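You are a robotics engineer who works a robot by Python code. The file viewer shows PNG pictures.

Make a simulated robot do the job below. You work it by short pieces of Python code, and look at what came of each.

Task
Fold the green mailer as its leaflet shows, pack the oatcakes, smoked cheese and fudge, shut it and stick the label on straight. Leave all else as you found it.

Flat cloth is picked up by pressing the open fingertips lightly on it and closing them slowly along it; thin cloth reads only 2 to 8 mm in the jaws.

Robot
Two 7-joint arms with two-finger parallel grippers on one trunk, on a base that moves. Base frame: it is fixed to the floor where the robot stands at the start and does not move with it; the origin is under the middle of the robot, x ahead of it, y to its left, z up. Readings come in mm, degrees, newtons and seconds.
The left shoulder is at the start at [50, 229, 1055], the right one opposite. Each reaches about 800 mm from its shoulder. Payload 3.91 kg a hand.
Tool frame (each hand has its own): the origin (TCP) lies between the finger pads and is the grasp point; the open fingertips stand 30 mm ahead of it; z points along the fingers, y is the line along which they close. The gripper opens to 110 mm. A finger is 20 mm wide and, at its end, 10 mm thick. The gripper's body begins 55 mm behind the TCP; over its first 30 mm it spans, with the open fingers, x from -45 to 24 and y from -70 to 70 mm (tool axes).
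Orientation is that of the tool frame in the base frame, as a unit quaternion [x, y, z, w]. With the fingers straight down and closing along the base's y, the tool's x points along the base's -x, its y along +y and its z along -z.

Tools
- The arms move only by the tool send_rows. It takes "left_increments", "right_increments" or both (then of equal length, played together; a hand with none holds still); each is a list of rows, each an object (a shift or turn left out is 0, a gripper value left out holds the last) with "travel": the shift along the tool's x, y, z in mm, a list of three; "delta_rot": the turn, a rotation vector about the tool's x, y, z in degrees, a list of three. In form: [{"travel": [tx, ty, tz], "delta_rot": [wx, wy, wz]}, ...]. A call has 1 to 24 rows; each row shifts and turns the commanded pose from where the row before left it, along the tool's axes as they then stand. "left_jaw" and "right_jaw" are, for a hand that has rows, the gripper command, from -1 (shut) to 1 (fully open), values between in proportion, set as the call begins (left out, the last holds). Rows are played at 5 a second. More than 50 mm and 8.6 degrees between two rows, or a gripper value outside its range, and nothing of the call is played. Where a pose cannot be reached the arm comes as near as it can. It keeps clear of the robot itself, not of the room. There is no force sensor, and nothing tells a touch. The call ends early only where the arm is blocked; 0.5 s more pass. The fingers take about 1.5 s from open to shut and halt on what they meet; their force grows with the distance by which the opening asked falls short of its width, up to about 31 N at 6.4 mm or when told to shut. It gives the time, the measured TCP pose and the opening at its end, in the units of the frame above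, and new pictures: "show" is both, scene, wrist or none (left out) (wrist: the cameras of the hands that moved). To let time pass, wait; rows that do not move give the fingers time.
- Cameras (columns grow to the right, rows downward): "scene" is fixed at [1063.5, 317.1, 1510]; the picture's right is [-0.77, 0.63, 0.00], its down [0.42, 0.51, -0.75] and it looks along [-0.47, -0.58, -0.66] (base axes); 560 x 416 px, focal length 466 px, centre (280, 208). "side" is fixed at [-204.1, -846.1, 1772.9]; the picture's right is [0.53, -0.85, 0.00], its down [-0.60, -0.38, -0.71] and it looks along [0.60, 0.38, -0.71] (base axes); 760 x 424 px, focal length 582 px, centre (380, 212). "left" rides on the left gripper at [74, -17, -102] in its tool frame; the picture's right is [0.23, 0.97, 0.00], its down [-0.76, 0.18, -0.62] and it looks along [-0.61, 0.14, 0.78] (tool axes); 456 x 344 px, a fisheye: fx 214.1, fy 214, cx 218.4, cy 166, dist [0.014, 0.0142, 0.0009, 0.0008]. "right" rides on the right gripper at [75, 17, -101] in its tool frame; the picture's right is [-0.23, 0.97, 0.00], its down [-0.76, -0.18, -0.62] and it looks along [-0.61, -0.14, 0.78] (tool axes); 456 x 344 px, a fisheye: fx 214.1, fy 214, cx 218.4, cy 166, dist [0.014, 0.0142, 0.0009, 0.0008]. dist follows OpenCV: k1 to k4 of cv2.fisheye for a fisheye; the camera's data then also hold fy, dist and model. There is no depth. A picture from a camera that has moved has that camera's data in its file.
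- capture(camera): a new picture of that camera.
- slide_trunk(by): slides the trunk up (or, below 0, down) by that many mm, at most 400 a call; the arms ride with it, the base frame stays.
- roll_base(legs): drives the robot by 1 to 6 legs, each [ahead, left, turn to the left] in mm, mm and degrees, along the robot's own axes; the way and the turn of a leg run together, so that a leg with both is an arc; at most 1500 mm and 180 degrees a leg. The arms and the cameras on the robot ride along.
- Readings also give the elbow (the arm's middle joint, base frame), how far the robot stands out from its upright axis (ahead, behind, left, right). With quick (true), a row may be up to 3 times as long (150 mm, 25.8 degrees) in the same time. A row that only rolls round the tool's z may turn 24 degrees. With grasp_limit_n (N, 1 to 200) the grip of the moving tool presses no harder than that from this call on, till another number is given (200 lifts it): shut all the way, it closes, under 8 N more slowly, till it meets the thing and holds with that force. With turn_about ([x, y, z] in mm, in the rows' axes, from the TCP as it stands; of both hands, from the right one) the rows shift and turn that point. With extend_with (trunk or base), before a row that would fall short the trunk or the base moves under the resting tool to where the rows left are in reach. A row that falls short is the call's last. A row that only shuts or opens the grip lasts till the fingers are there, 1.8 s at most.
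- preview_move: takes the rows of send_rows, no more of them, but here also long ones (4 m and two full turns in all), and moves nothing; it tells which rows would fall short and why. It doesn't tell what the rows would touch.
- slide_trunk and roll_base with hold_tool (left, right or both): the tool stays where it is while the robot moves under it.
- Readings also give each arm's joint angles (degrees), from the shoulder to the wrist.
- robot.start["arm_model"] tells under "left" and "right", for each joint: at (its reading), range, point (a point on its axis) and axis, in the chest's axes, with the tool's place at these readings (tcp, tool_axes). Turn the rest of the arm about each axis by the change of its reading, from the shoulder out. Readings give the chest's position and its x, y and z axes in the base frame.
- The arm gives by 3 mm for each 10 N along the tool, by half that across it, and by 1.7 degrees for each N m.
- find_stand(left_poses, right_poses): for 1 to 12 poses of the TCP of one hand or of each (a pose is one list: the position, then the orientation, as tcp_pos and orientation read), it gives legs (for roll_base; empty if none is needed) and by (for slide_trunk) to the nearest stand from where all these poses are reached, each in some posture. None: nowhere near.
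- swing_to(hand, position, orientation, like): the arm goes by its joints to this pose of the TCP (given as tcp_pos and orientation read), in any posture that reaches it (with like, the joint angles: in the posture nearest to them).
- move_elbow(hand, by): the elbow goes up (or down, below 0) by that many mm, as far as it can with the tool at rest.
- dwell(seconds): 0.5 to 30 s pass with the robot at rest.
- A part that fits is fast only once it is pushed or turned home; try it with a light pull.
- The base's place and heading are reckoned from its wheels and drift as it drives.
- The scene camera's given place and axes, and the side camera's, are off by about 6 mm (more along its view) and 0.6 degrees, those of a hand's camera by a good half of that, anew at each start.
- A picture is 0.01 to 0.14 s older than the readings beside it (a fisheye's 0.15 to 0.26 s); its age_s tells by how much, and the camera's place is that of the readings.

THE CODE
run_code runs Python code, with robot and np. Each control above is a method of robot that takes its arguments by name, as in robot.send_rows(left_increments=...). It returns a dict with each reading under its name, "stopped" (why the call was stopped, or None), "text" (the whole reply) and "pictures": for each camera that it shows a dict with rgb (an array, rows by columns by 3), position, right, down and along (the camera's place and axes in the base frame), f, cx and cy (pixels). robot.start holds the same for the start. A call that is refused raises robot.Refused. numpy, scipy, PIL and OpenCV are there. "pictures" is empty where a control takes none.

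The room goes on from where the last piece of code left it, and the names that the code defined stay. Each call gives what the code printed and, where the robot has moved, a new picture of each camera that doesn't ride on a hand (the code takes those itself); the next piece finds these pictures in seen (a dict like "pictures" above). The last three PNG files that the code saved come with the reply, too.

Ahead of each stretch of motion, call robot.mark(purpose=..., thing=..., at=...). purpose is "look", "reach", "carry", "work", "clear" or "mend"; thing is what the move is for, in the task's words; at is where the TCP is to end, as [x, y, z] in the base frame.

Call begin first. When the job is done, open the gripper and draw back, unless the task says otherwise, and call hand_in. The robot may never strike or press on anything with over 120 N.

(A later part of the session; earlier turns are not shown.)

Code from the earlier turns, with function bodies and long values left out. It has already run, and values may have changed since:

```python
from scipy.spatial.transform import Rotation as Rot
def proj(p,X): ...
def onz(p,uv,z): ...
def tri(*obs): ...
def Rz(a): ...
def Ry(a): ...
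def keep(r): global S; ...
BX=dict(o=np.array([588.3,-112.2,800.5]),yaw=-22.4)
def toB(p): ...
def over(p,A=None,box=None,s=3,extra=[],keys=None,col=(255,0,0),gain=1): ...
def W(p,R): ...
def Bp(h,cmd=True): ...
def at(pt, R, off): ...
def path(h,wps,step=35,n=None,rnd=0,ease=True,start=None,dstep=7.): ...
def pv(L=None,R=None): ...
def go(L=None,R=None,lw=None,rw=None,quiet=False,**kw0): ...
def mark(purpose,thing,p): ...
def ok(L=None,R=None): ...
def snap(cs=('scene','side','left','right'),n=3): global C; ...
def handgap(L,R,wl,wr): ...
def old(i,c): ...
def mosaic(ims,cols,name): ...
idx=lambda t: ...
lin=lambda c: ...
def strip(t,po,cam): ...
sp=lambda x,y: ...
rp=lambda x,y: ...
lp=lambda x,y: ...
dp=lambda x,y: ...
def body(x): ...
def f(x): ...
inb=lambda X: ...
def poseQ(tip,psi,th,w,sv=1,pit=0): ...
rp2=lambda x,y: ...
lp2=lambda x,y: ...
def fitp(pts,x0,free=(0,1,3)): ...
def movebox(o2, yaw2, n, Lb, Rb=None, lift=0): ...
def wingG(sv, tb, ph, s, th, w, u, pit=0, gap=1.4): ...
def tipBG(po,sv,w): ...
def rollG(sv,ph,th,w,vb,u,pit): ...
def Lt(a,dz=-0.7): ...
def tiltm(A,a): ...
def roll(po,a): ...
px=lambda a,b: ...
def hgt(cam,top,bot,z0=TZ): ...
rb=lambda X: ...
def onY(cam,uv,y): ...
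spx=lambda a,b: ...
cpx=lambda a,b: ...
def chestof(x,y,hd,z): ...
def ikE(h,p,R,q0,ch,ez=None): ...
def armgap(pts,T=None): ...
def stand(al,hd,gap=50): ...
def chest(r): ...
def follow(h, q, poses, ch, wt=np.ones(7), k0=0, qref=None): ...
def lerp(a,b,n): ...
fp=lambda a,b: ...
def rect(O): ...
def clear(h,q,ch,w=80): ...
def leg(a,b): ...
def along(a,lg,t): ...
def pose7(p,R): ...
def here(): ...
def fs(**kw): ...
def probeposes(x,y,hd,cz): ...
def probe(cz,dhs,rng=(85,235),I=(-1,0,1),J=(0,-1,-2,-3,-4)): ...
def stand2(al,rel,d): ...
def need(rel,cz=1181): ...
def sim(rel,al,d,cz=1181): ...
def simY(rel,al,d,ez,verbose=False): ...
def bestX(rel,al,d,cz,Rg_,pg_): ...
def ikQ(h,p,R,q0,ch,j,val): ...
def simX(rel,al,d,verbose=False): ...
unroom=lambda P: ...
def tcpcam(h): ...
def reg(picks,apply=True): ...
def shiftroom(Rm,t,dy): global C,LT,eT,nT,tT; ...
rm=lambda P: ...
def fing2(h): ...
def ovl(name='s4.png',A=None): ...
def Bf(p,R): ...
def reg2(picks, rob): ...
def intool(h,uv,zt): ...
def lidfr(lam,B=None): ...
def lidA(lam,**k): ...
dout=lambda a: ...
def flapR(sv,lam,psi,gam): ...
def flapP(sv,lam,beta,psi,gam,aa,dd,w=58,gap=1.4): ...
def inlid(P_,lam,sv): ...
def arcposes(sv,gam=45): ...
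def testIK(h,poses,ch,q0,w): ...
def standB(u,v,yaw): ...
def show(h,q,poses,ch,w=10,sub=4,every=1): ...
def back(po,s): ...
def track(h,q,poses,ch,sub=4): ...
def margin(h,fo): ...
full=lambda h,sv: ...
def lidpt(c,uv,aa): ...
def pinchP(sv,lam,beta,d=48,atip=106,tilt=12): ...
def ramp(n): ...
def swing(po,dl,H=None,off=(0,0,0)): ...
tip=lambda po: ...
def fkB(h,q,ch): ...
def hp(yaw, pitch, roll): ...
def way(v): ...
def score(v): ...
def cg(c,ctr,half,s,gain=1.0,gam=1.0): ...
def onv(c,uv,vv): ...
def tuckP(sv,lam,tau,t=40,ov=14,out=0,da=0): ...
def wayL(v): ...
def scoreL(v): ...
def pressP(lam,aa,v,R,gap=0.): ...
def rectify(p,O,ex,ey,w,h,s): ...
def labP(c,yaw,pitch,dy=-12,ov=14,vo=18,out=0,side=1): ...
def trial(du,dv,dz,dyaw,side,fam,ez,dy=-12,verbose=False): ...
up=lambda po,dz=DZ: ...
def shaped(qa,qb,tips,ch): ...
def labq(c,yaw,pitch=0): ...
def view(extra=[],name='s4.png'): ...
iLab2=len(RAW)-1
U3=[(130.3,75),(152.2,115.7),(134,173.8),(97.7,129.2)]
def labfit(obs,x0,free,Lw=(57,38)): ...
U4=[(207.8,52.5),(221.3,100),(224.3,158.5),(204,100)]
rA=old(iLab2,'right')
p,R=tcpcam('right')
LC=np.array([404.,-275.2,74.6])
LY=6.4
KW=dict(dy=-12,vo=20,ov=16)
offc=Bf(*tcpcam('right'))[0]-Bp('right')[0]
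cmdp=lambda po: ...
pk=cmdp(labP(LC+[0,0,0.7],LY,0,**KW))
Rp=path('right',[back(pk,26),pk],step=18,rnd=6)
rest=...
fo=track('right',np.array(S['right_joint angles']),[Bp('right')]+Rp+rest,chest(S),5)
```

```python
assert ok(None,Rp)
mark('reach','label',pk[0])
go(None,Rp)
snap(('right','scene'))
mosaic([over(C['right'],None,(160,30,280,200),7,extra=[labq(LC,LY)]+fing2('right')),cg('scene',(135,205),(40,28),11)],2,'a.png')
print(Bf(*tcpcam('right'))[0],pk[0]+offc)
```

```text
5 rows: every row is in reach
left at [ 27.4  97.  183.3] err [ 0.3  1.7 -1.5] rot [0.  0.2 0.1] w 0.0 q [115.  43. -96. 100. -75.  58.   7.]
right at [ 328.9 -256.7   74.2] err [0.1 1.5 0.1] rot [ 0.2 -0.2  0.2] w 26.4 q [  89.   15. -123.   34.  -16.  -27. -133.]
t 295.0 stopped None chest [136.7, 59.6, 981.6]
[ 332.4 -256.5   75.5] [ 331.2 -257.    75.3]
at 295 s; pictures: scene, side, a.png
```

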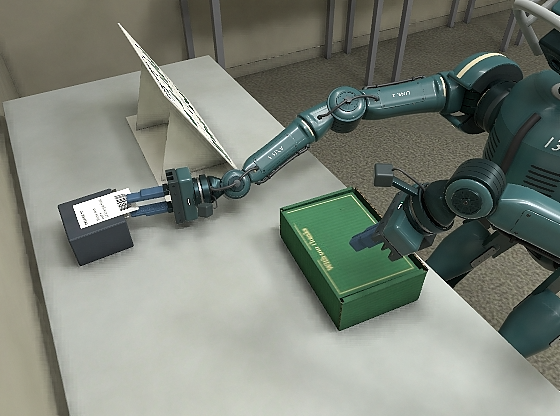

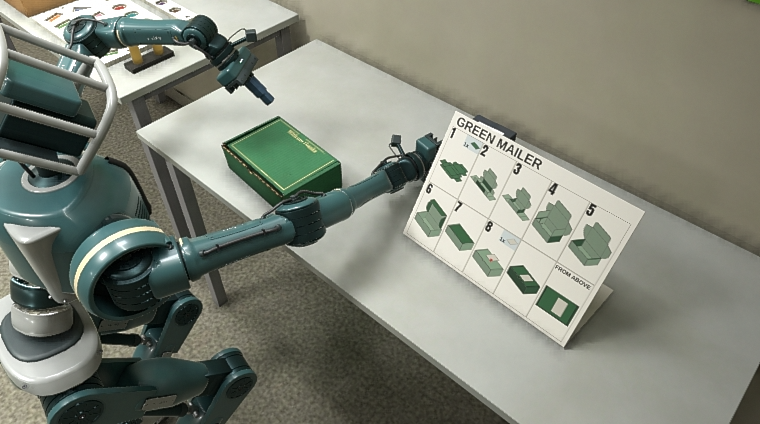

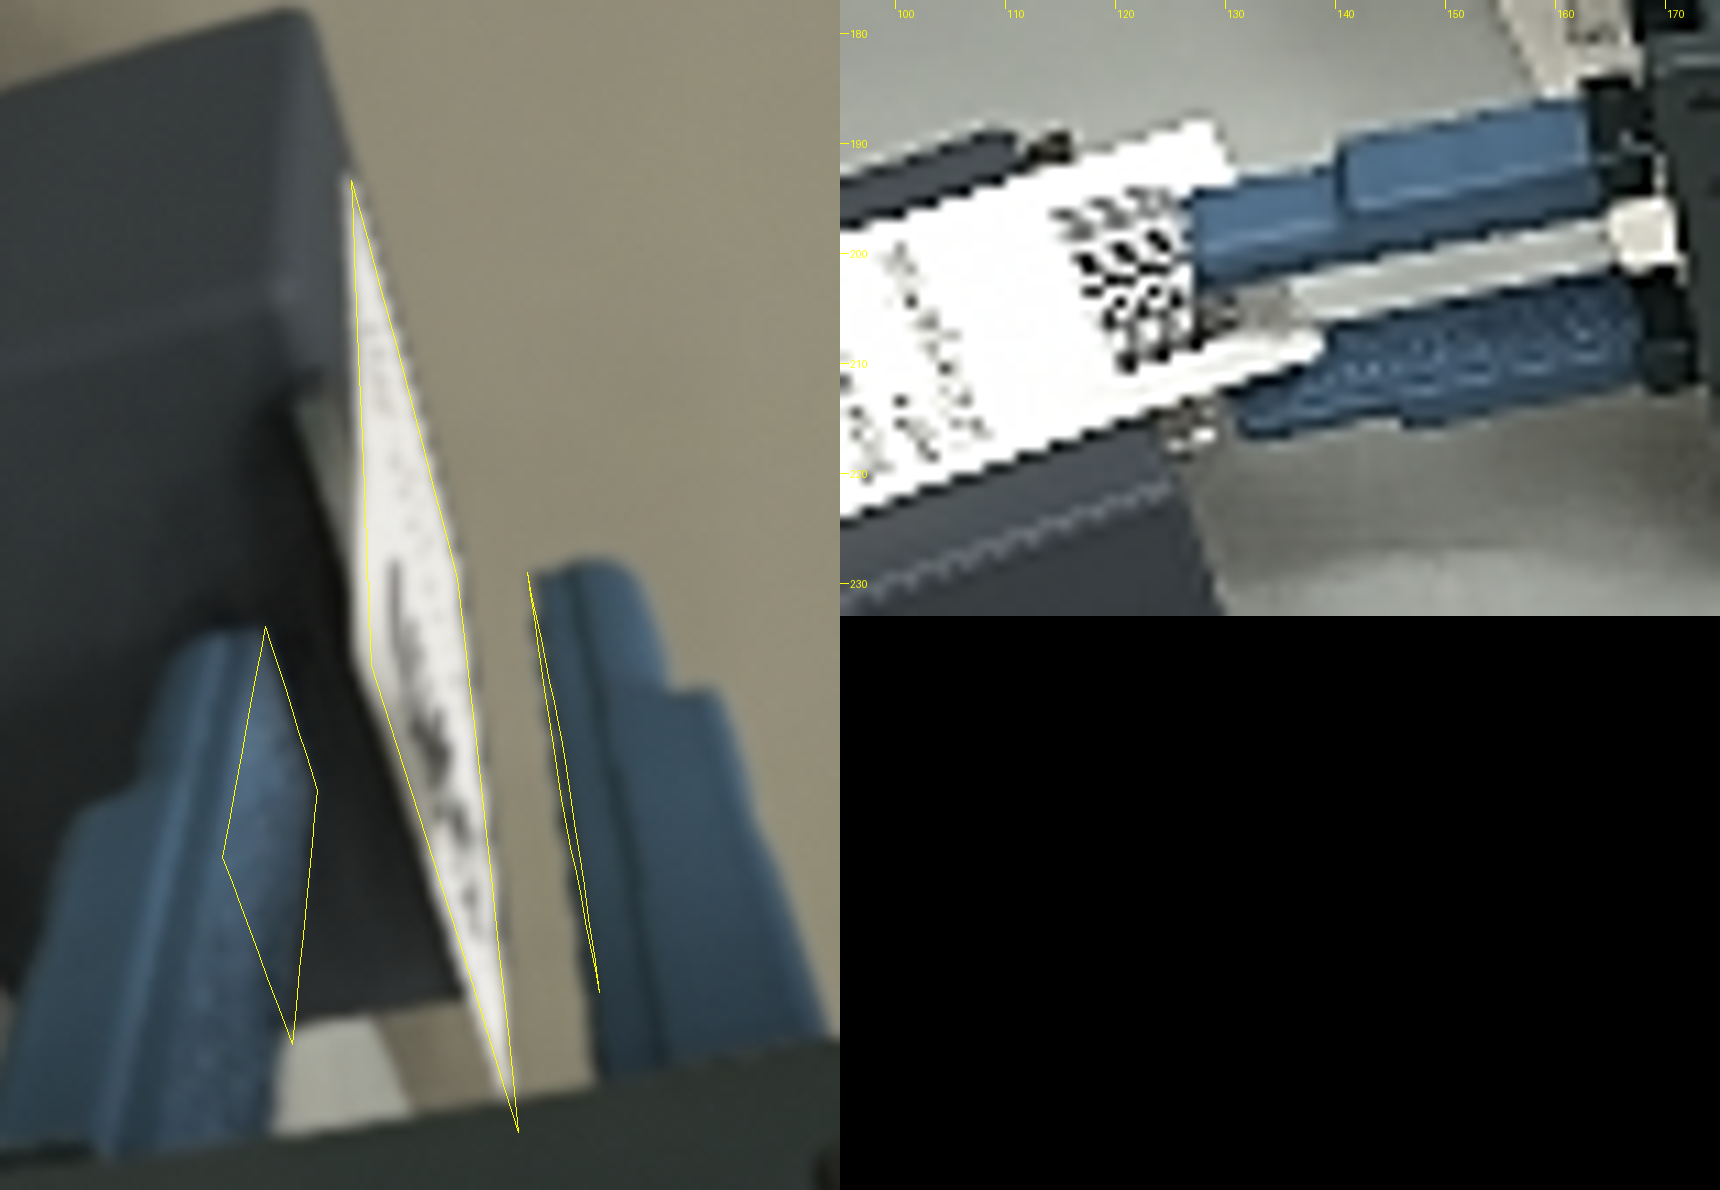

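```python
pk=(pk[0]-[0,0,0.8],pk[1])
go(None,[pk],rw=0)
snap(('right','scene')); im1=[over(C['right'],None,(160,30,280,200),5,extra=[labq(LC,LY)]),cg('scene',(115,225),(62,48),7)]
mark('carry','label',labP((0,-20,90),0,10,**KW)[0])
ax=Rz(LY)@np.array([1.,0,0])
go(None,[(pk[0]-3*ax+[0,0,2],pk[1]),(pk[0]-10*ax+[0,1,7],pk[1]),(pk[0]-18*ax+[0,3,13],pk[1])])
snap(('right','scene')); mosaic(im1+[over(C['right'],None,(160,30,280,200),5),cg('scene',(115,225),(62,48),7)],2,'a.png')
```

```text
left at [ 27.3  97.  183.2] err [ 0.2  1.7 -1.6] rot [0.  0.2 0.1] w 0.0 q [115.  43. -96. 100. -75.  58.   7.]
right at [ 328.8 -259.    73.5] err [-0.1 -0.8  0.2] rot [-0.1 -0.1 -0.1] w 0.7 q [  89.   16. -123.   34.  -15.  -27. -134.]
t 296.1 stopped None chest [136.6, 59.6, 981.6]
left at [ 27.2  97.1 183.1] err [ 0.2  1.8 -1.7] rot [0.  0.2 0.1] w 0.0 q [115.  43. -96. 100. -75.  58.   7.]
right at [ 309.4 -256.2   86.4] err [-1.5  1.1  0.1] rot [-0.1 -0.1  0.1] w 0.2 q [  93.   21. -124.   48.  -11.  -33. -138.]
t 297.3 stopped None chest [136.6, 59.6, 981.6]
at 297 s; pictures: scene, side, a.png
```

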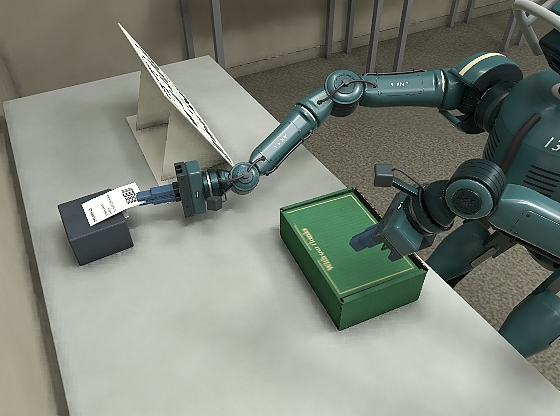

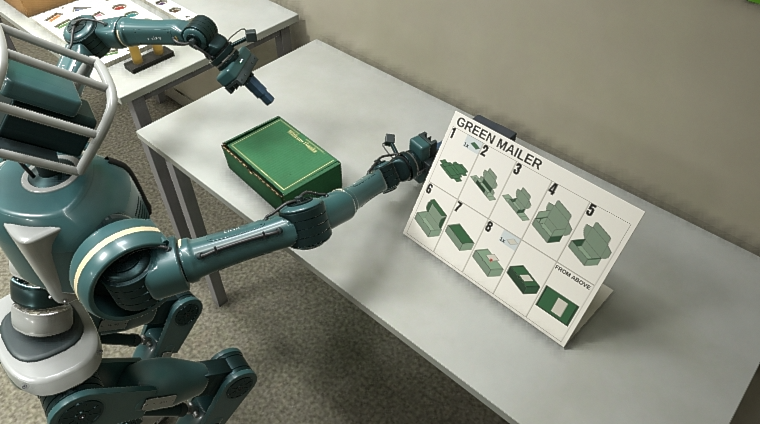

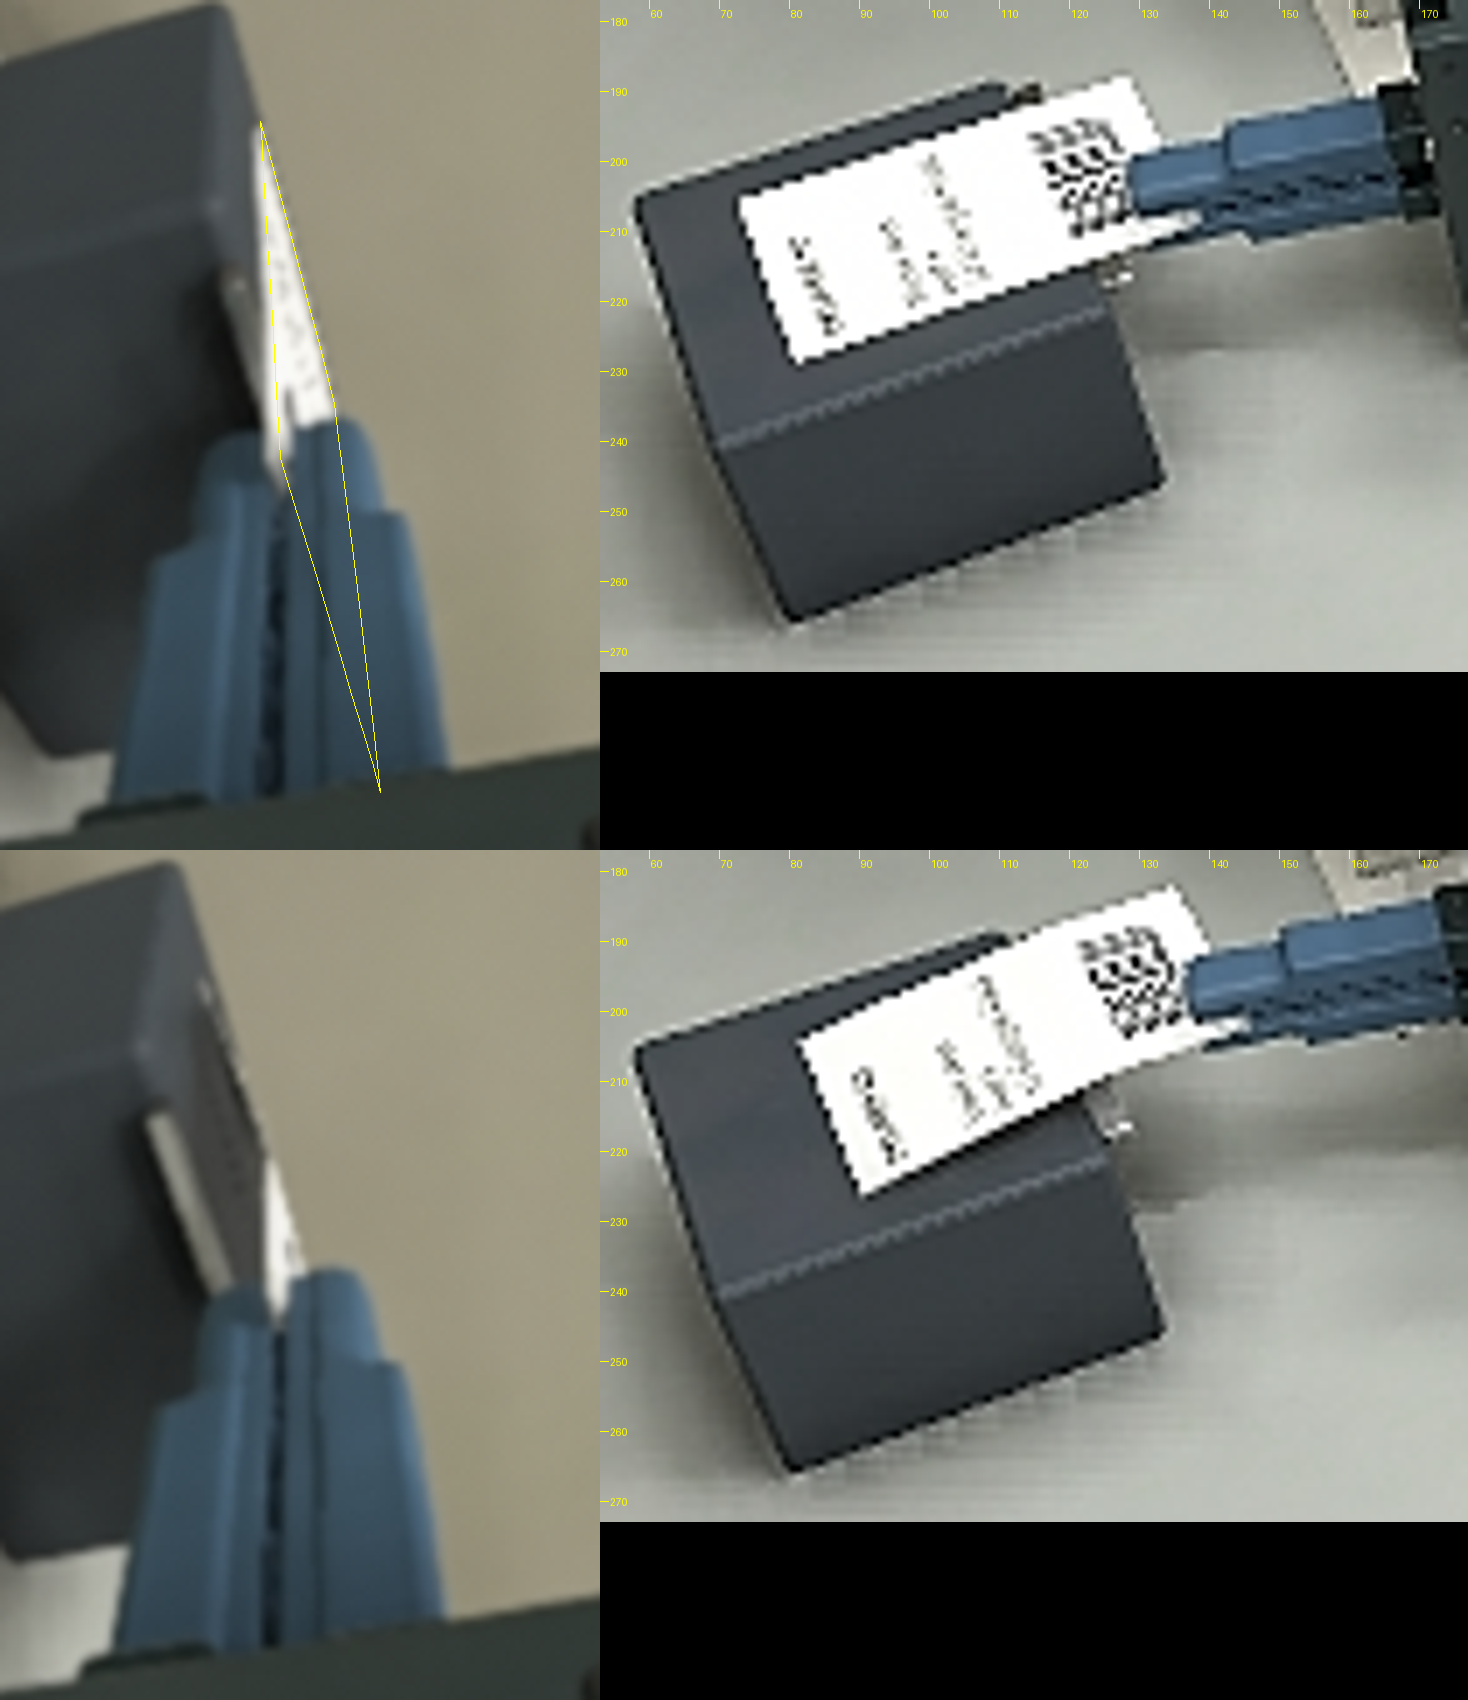

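```python
KW=dict(dy=-12,vo=20,ov=16)
wps=[cmdp(x) for x in [labP((362,-252,125),6,0,**KW),labP((215,-160,182),3,0,**KW),labP((12,-45,178),0,2,**KW),labP((0,-20,148),0,4,**KW)]]
Rp=path('right',wps,step=36,rnd=35)
fo=follow('right',S['right_joint angles'],[W(*x) for x in Rp],chest(S))
for f_,r_ in zip(fo,Rp): print(np.round(tip(r_)),np.round(f_[0]),round(f_[2],1),clear('right',f_[0],chest(S),2)[1:],handgap([Bp('left')],[r_],0,1))
print(ok(None,Rp+[cmdp(labP((0,-20,90),0,8,**KW)),cmdp(labP((0,-20,90),0,8,out=35,**KW))]))
```

```text
[ 332. -252.  100.] [  96.   22. -124.   53.   -8.  -35. -142.] 0.0 ('box', 53, 49, 'leaf', 47, 44) 251
[ 311. -235.  122.] [ 101.   25. -125.   63.   -2.  -41. -147.] 0.0 ('box', 41, 35, 'leaf', 65, 71) 223
[ 284. -217.  137.] [ 105.   27. -125.   73.    1.  -48. -150.] 0.0 ('box', 36, 25, 'leaf', 80, 103) 192
[ 256. -198.  148.] [ 108.   28. -125.   82.    4.  -55. -152.] 0.0 ('box', 28, 20, 'leaf', 99, 137) 162
[ 227. -180.  159.] [ 111.   28. -124.   90.    7.  -62. -154.] 0.0 ('box', 20, 22, 'leaf', 121, 172) 133
[ 199. -162.  170.] [ 113.   28. -124.   96.   10.  -68. -155.] 0.0 ('box', 28, 29, 'leaf', 149, 207) 107
[ 170. -143.  178.] [ 115.   27. -122.  102.   12.  -74. -156.] 0.0 ('box', 36, 37, 'leaf', 177, 242) 86
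[ 139. -125.  180.] [ 116.   26. -121.  108.   15.  -81. -156.] 0.0 ('box', 39, 41, 'leaf', 200, 276) 73
[ 108. -107.  180.] [ 117.   24. -120.  113.   17.  -88. -155.] 0.0 ('box', 39, 44, 'leaf', 224, 302) 53
[ 77. -89. 180.] [ 117.   22. -118.  117.   20.  -95. -155.] 0.0 ('box', 40, 55, 'leaf', 250, 316) 41
[ 47. -71. 179.] [ 117.   18. -115.  121.   23. -102. -153.] 0.0 ('box', 40, 73, 'leaf', 278, 315) 33
[ 16. -54. 179.] [ 117.   14. -112.  124.   27. -108. -152.] 0.0 ('box', 40, 94, 'leaf', 306, 314) 40
[-14. -35. 177.] [ 117.    9. -109.  125.   30. -115. -150.] 0.4 ('box', 40, 117, 'leaf', 336, 314) 51
[-38. -13. 163.] [ 118.    2. -110.  125.   37. -115. -145.] 11.9 ('box', 42, 131, 'leaf', 369, 328) 69
[-43.  -1. 150.] [ 119.   -2. -112.  123.   41. -115. -140.] 7.7 ('box', 44, 131, 'leaf', 375, 341) 78
17 rows: every row is in reach
True
at 297 s; pictures: scene, side
```

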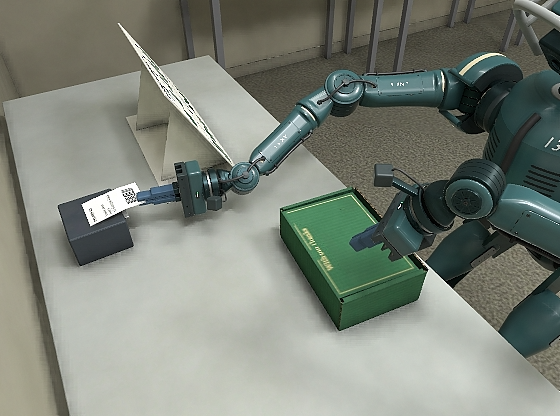

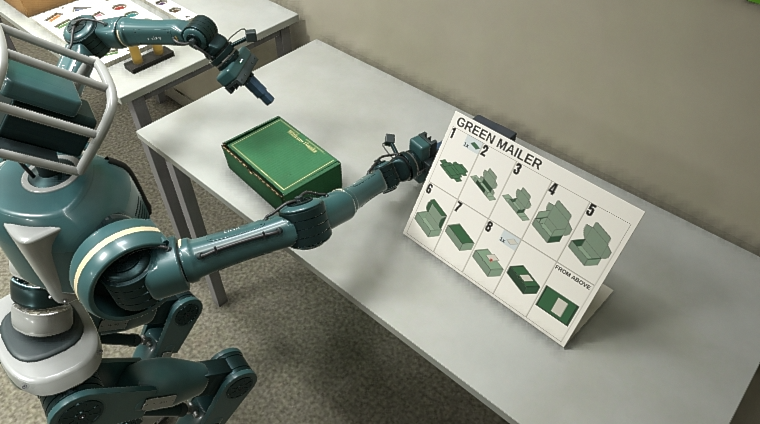

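```python
wps=[cmdp(x) for x in [labP((360,-254,138),6,0,**KW),labP((215,-165,186),3,0,**KW),labP((20,-52,180),0,0,**KW),labP((0,-20,165),0,2,**KW)]]
Rp=path('right',wps,step=36,rnd=35)
fo=follow('right',S['right_joint angles'],[W(*x) for x in Rp],chest(S))
print([clear('right',f_[0],chest(S),2)[2:4] for f_ in fo],handgap([Bp('left')],Rp,0,1))
assert ok(None,Rp)
go(None,Rp)
snap(); view([labq((0,-20,80.5),0)])
```

```text
[(56, 51), (49, 43), (47, 37), (38, 30), (30, 30), (33, 34), (40, 41), (42, 43), (41, 44), (40, 53), (39, 68), (39, 88), (38, 109), (42, 129), (47, 135)] 36
15 rows: every row is in reach
left at [ 27.3  96.9 183.3] err [ 0.2  1.6 -1.5] rot [0.  0.2 0.1] w 0.0 q [115.  43. -96. 100. -75.  58.   7.]
right at [-75.1   3.1 166.3] err [-2.4 -1.8  0.1] rot [-0.2 -0.1 -0.2] w 0.2 q [ 131.   -6. -116.  124.   50. -110. -132.]
t 300.8 stopped None chest [136.7, 59.6, 981.5]
at 301 s; pictures: scene, side, s4.png
```

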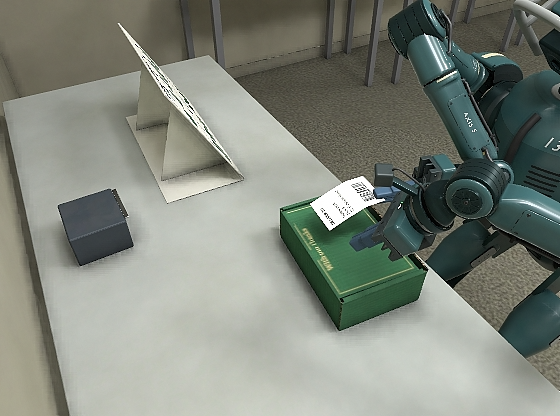

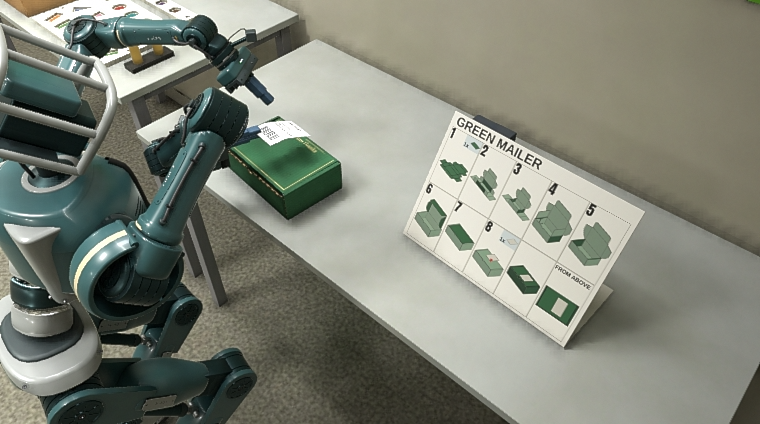

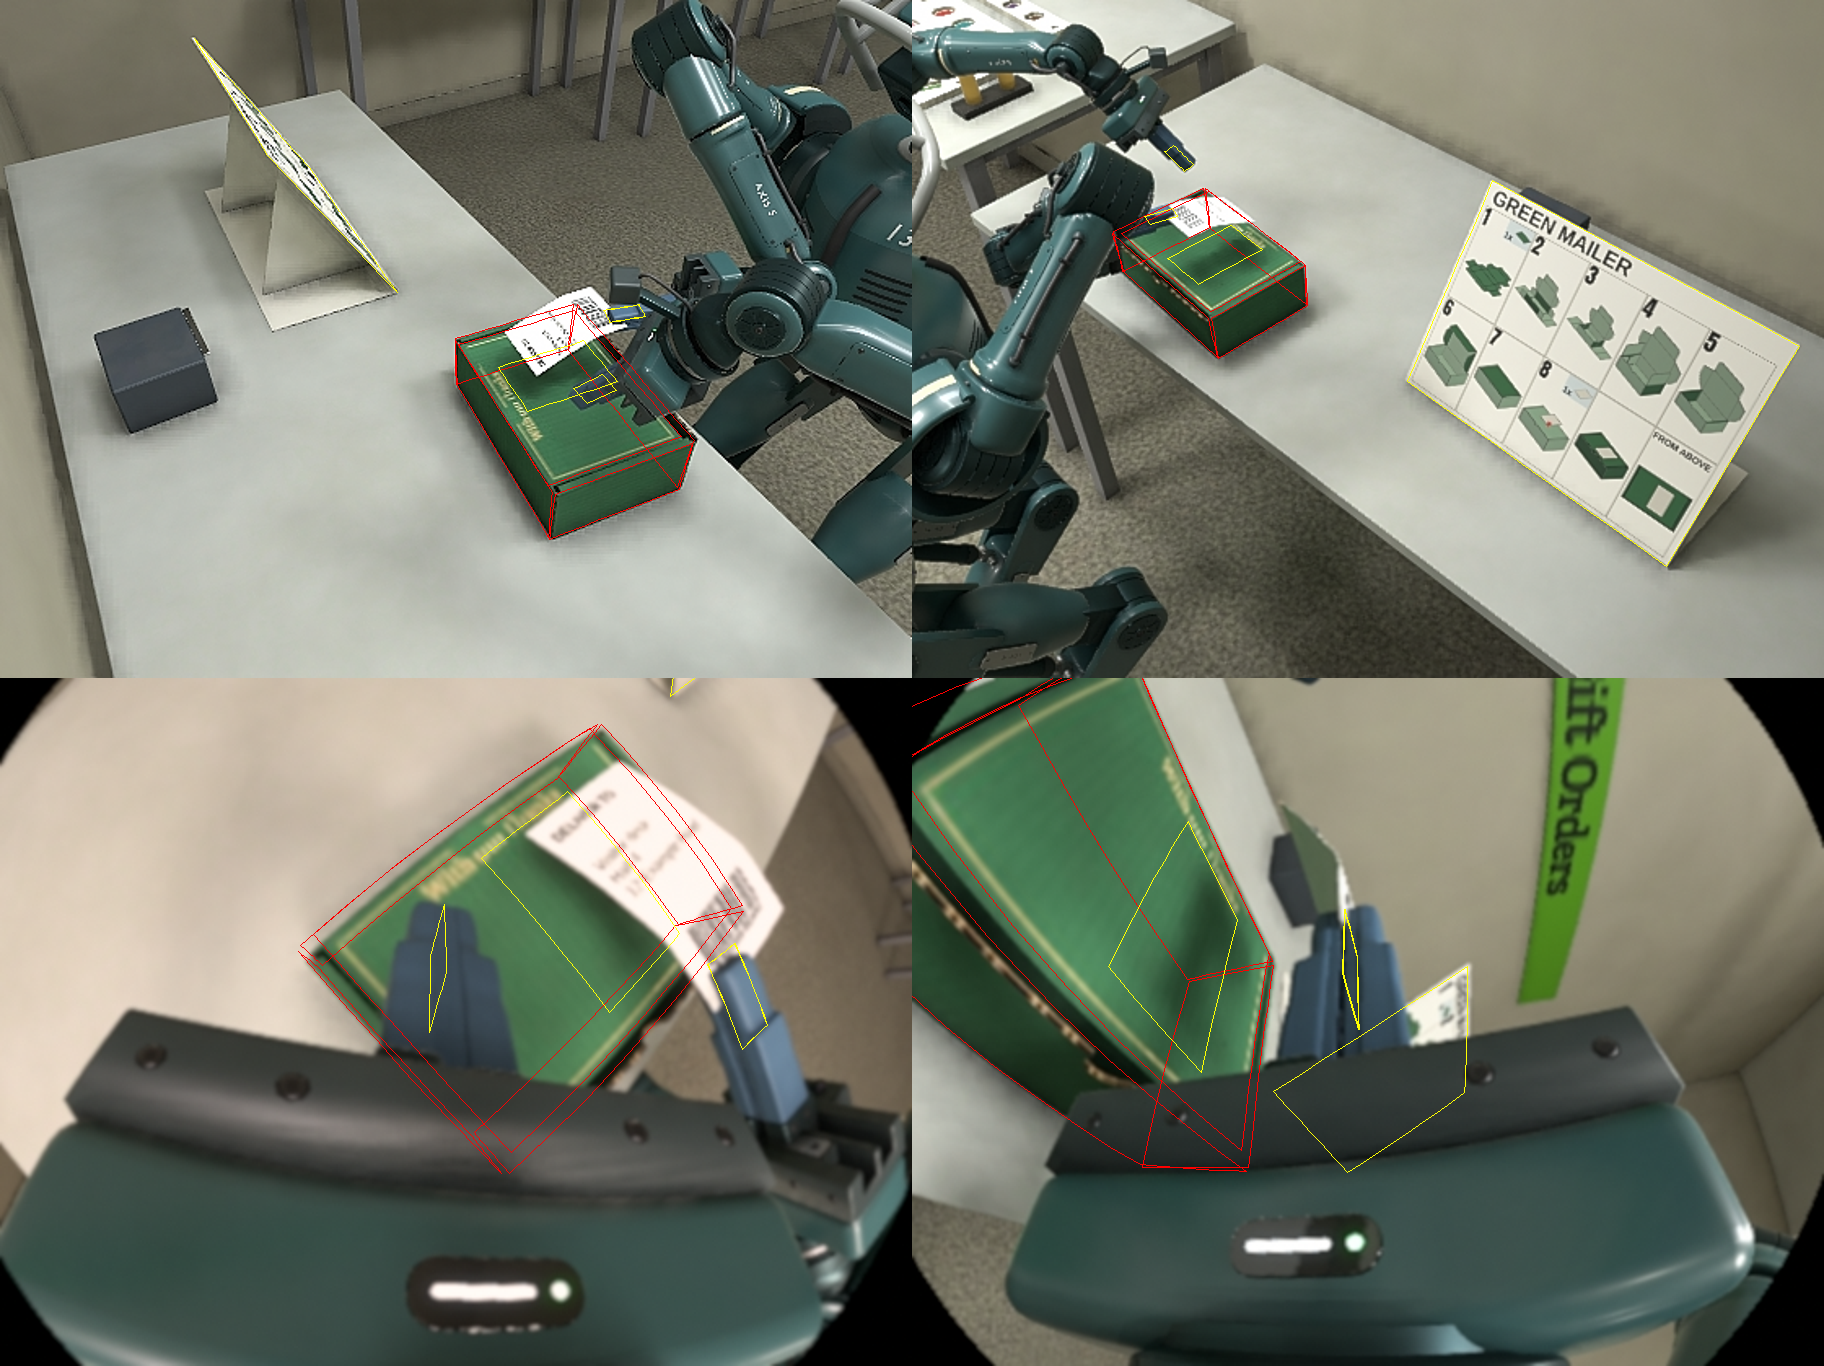

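```python
snap(n=6)
mosaic([cg('left',(272,115),(128,100),7)],1,'a.png')
mosaic([cg('scene',(352,240),(78,70),7),cg('side',(283,152),(62,48),6)],2,'b.png')
```

```text
at 301 s; pictures: a.png, b.png
```

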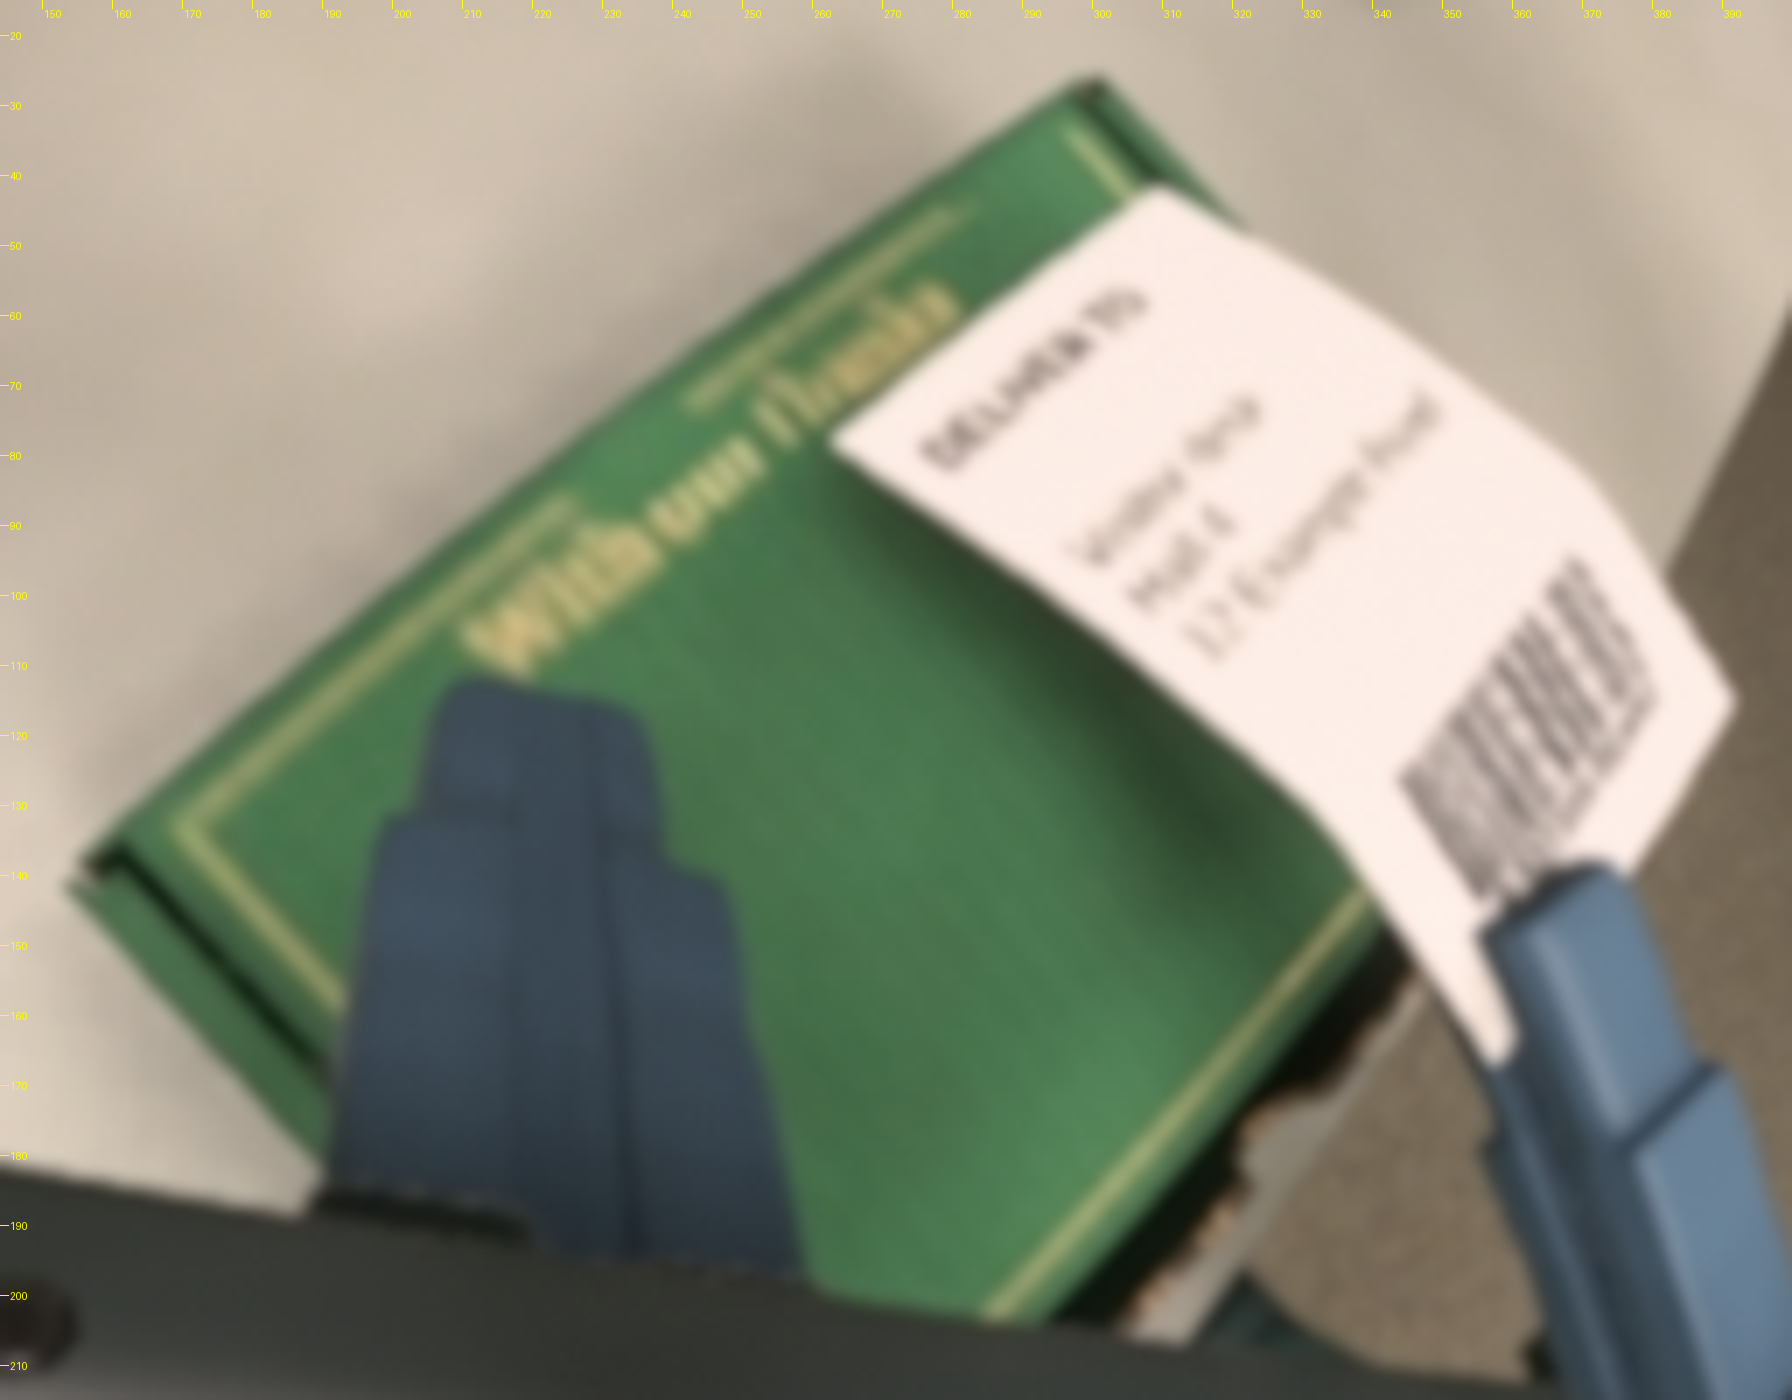

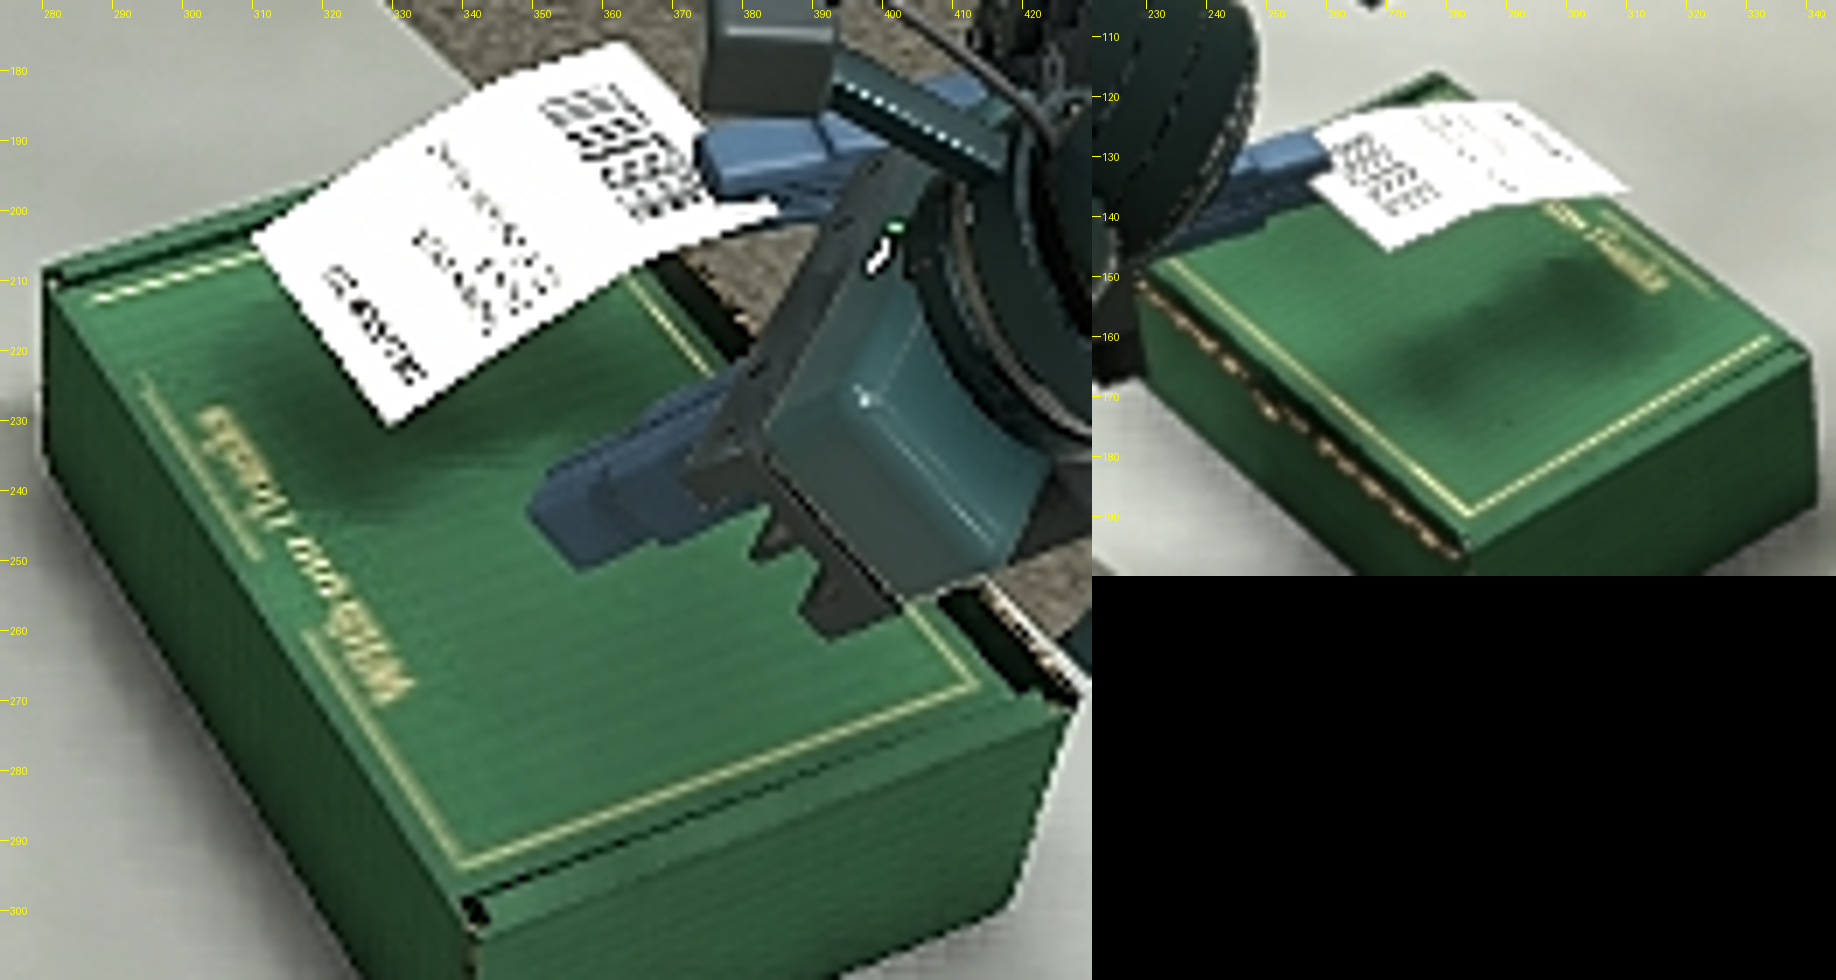

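```python
UL=[(262,77.7),(309,41),(392.3,115.3),(357.7,168.5)]; US=[(329.5,231.3),(309.5,203.8),(362.7,175.7),(385.7,200)]; UD=[(291.5,120.5),(311.3,135.5),(270.5,146),None]
def lab3(UL,US,UD):
    out=[]
    for i in range(4):
        ob=[(C[c],U[i]) for c,U in(('left',UL),('scene',US),('side',UD)) if U and U[i] is not None]; X,e=tri(*ob); out.append(toB(X)); print(toB(X),e)
    return np.array(out)
ang=lambda d:round(float(np.degrees(np.arctan2(d[1],d[0]))),2)
LQ=lab3(UL,US,UD)
print('tri yaw',ang(LQ[0]-LQ[3]),ang(LQ[1]-LQ[2]),ang(LQ[0]-LQ[1])-90,ang(LQ[3]-LQ[2])-90)
zf=LQ[2:,2].mean(); zb=LQ[:2,2].mean(); ZL=80.3
for c,U in(('left',UL),('scene',US)):
    Q_=np.array([toB(onz(C[c],uv,BX['o'][2]+z)) for uv,z in zip(U,(zb,zb,zf,zf))]); print(c,Q_.tolist().__len__(),np.round(Q_[:,:2],1).tolist(),ang(Q_[0]-Q_[3]),ang(Q_[1]-Q_[2]),ang(Q_[0]-Q_[1])-90,ang(Q_[3]-Q_[2])-90)
g=lambda c,uv:toB(onz(C[c],uv,BX['o'][2]+ZL))
G={'sBL':g('scene',(339.7,293.7)),'sFL':g('scene',(413.5,267.7)),'sFR':g('scene',(351.3,195)),'sBR':g('scene',(287,213)),'dFR':g('side',(283.7,189.7)),'dBR':g('side',(334,160)),'dFL':g('side',(233,146.5)),'lBL':g('left',(170,133.3)),'lBR':g('left',(296.3,33)),'lF1':g('left',(285,202.5)),'lF2':g('left',(339,143)),'lL':g('left',(193,159)),'lB2':g('left',(282.5,44.3))}
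for k,v in G.items(): print(k,v)
print('scene',ang(G['sBL']-G['sFL']),ang(G['sBR']-G['sFR']),ang(G['sFL']-G['sFR'])-90,'side',ang(G['dBR']-G['dFR']),ang(G['dFL']-G['dFR'])-90,'left',ang(G['lBL']-G['lB2'])-90,ang(G['lF1']-G['lF2'])-90)
```

```text
[ 50.   19.8 134.8] [array([-2.5, -1.7]), array([ 0.2, -0.9]), array([-0.6,  0.6])]
[ 50.7 -56.6 134.2] [array([-0.9, -1.9]), array([ 0.3, -0.1]), array([-0.6,  0.5])]
[-57.8 -58.3 164.1] [array([-0.8, -0.3]), array([ 0.2, -0.4]), array([-0.,  0.])]
[-67.    8.2 153.5] [array([-0.3, -0.7]), array([ 0.4, -0.1])]
tri yaw 5.69 0.87 0.5699999999999932 7.859999999999999
left 4 [[47.5, 18.8], [48.5, -55.3], [-62.3, -66.2], [-64.1, 12.2]] 3.39 5.59 0.8199999999999932 1.3499999999999943
scene 4 [[51.2, 21.4], [51.6, -56.2], [-60.8, -63.1], [-62.2, 13.0]] 4.24 3.52 0.23999999999999488 1.019999999999996
sBL [ 74.9 109.6  80.3]
sFL [-68.2 111.3  80.3]
sFR [ -66.4 -101.    80.3]
sBR [  75.2 -104.1   80.3]
dFR [ -72.8 -112.4   80.3]
dBR [  74.8 -107.8   80.3]
dFL [-74.8  94.2  80.3]
lBL [ 69.8 107.4  80.3]
lBR [  73.4 -103.7   80.3]
lF1 [-70.   63.3  80.3]
lF2 [-70.  -42.4  80.3]
lL [ 34.  107.2  80.3]
lB2 [ 71.2 -70.8  80.3]
scene -0.66 -1.24 0.5 side 1.78 0.5600000000000023 left 0.45999999999999375 0.010000000000005116
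at 301 s; pictures: none, as the robot has not moved
```

```python
R0=Bp('right'); tip0=tip(R0); print(tip0)
# present state: label's front edge at u=-57.8, gripped part at z=164.5, pitch 2
def hold(uf,zt,pitch,dv=0.,dyaw=0.):
    R=Rz(dyaw)@Ry(pitch-2)@R0[1]; return at(tip0+[uf+57.8,dv,zt-164.5+0.5],R,(0,0,30))
Rp=path('right',[hold(-50.5,116,5),hold(-53.5,100.5,6)],n=7)
def pressL(u,v,z,R):  # lowest tip edge at (u,v,z)
    return at((u,v,z),R,(-10,0,30))
for yaw,pitch in((0,65),(-15,65),(-15,72)):
    Rl=hp(yaw,pitch,0); Lp=path('left',[pressL(42,30,150,Rl),pressL(38,-18.5,118,Rl)],n=9,rnd=15)
    more=[pressL(38,-18.5,78,Rl),pressL(0,-18.5,100,Rl),pressL(0,-18.5,76,Rl),pressL(-38,-18.5,74,Rl)]
    fo=track('left',np.array(S['left_joint angles']),[Bp('left')]+Lp+more,chest(S),2)
    print(yaw,pitch,np.round(fo[18][0]),np.round(fo[-1][0]),margin('left',fo),handgap(Lp+more[:1],Rp,30,1),max(round(np.degrees(Rot.from_matrix(a[1].T@b[1]).magnitude()),1) for a,b in zip(Lp[:-1],Lp[1:])))
    print(ok(Lp+more[:1],Rp))
```

```text
[-43.3  -1.3 165.2]
0 65 [ 122.    7. -107.   80.  -80.   75.   72.] [ 125.    9. -109.  100.  -83.   72.   89.] (array([45., 30., 37., 44., 81., 38., 83.]), np.float64(0.0)) 29 8.1
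10 rows: every row is in reach
True
-15 65 [ 121.   11. -106.   83.  -79.   71.   57.] [ 123.   14. -108.  103.  -84.   67.   74.] (array([47., 34., 39., 41., 80., 42., 98.]), np.float64(0.0)) 30 6.3
10 rows: every row is in reach
True
-15 72 [ 120.    8. -105.   75.  -72.   76.   50.] [ 122.   12. -107.   97.  -76.   70.   67.] (array([ 48.,  31.,  39.,  44.,  88.,  36., 105.]), np.float64(0.0)) 40 6.7
10 rows: every row is in reach
True
at 301 s; pictures: scene, side
```

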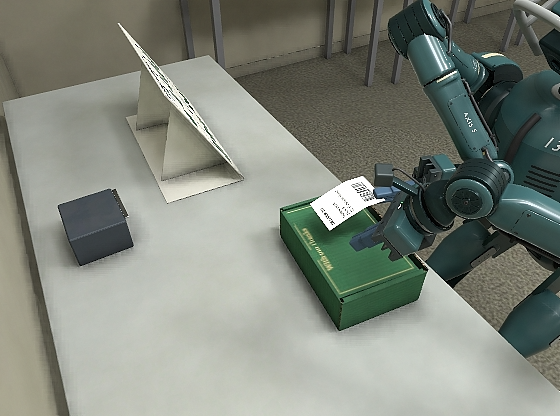

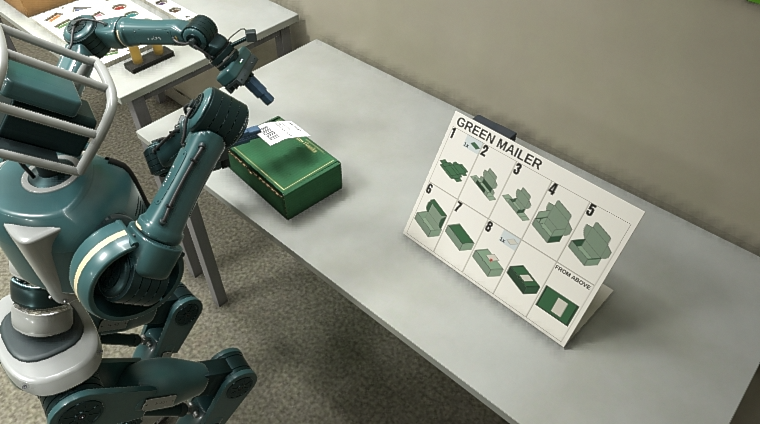

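```python
Rp=path('right',[hold(-50.5,123,4.5)],n=4)
assert ok(None,Rp)
go(None,Rp)
snap(n=6)
mosaic([cg('left',(290,110),(100,90),7),cg('right',(190,100),(60,70),7,1.3,0.8)],2,'a.png')
mosaic([cg('scene',(345,222),(50,40),10),cg('side',(285,150),(40,35),10)],2,'b.png')
```

```text
4 rows: every row is in reach
left at [ 27.3  97.  183. ] err [ 0.2  1.7 -1.8] rot [0.  0.2 0.1] w 0.0 q [115.  43. -96. 100. -75.  58.   7.]
right at [-66.2   4.4 126.7] err [-0.9 -0.5  0.2] rot [ 0.1  0.1 -0. ] w 0.2 q [ 129.  -10. -122.  122.   50. -106. -127.]
t 301.9 stopped None chest [136.7, 59.6, 981.8]
at 302 s; pictures: scene, side, a.png, b.png
```

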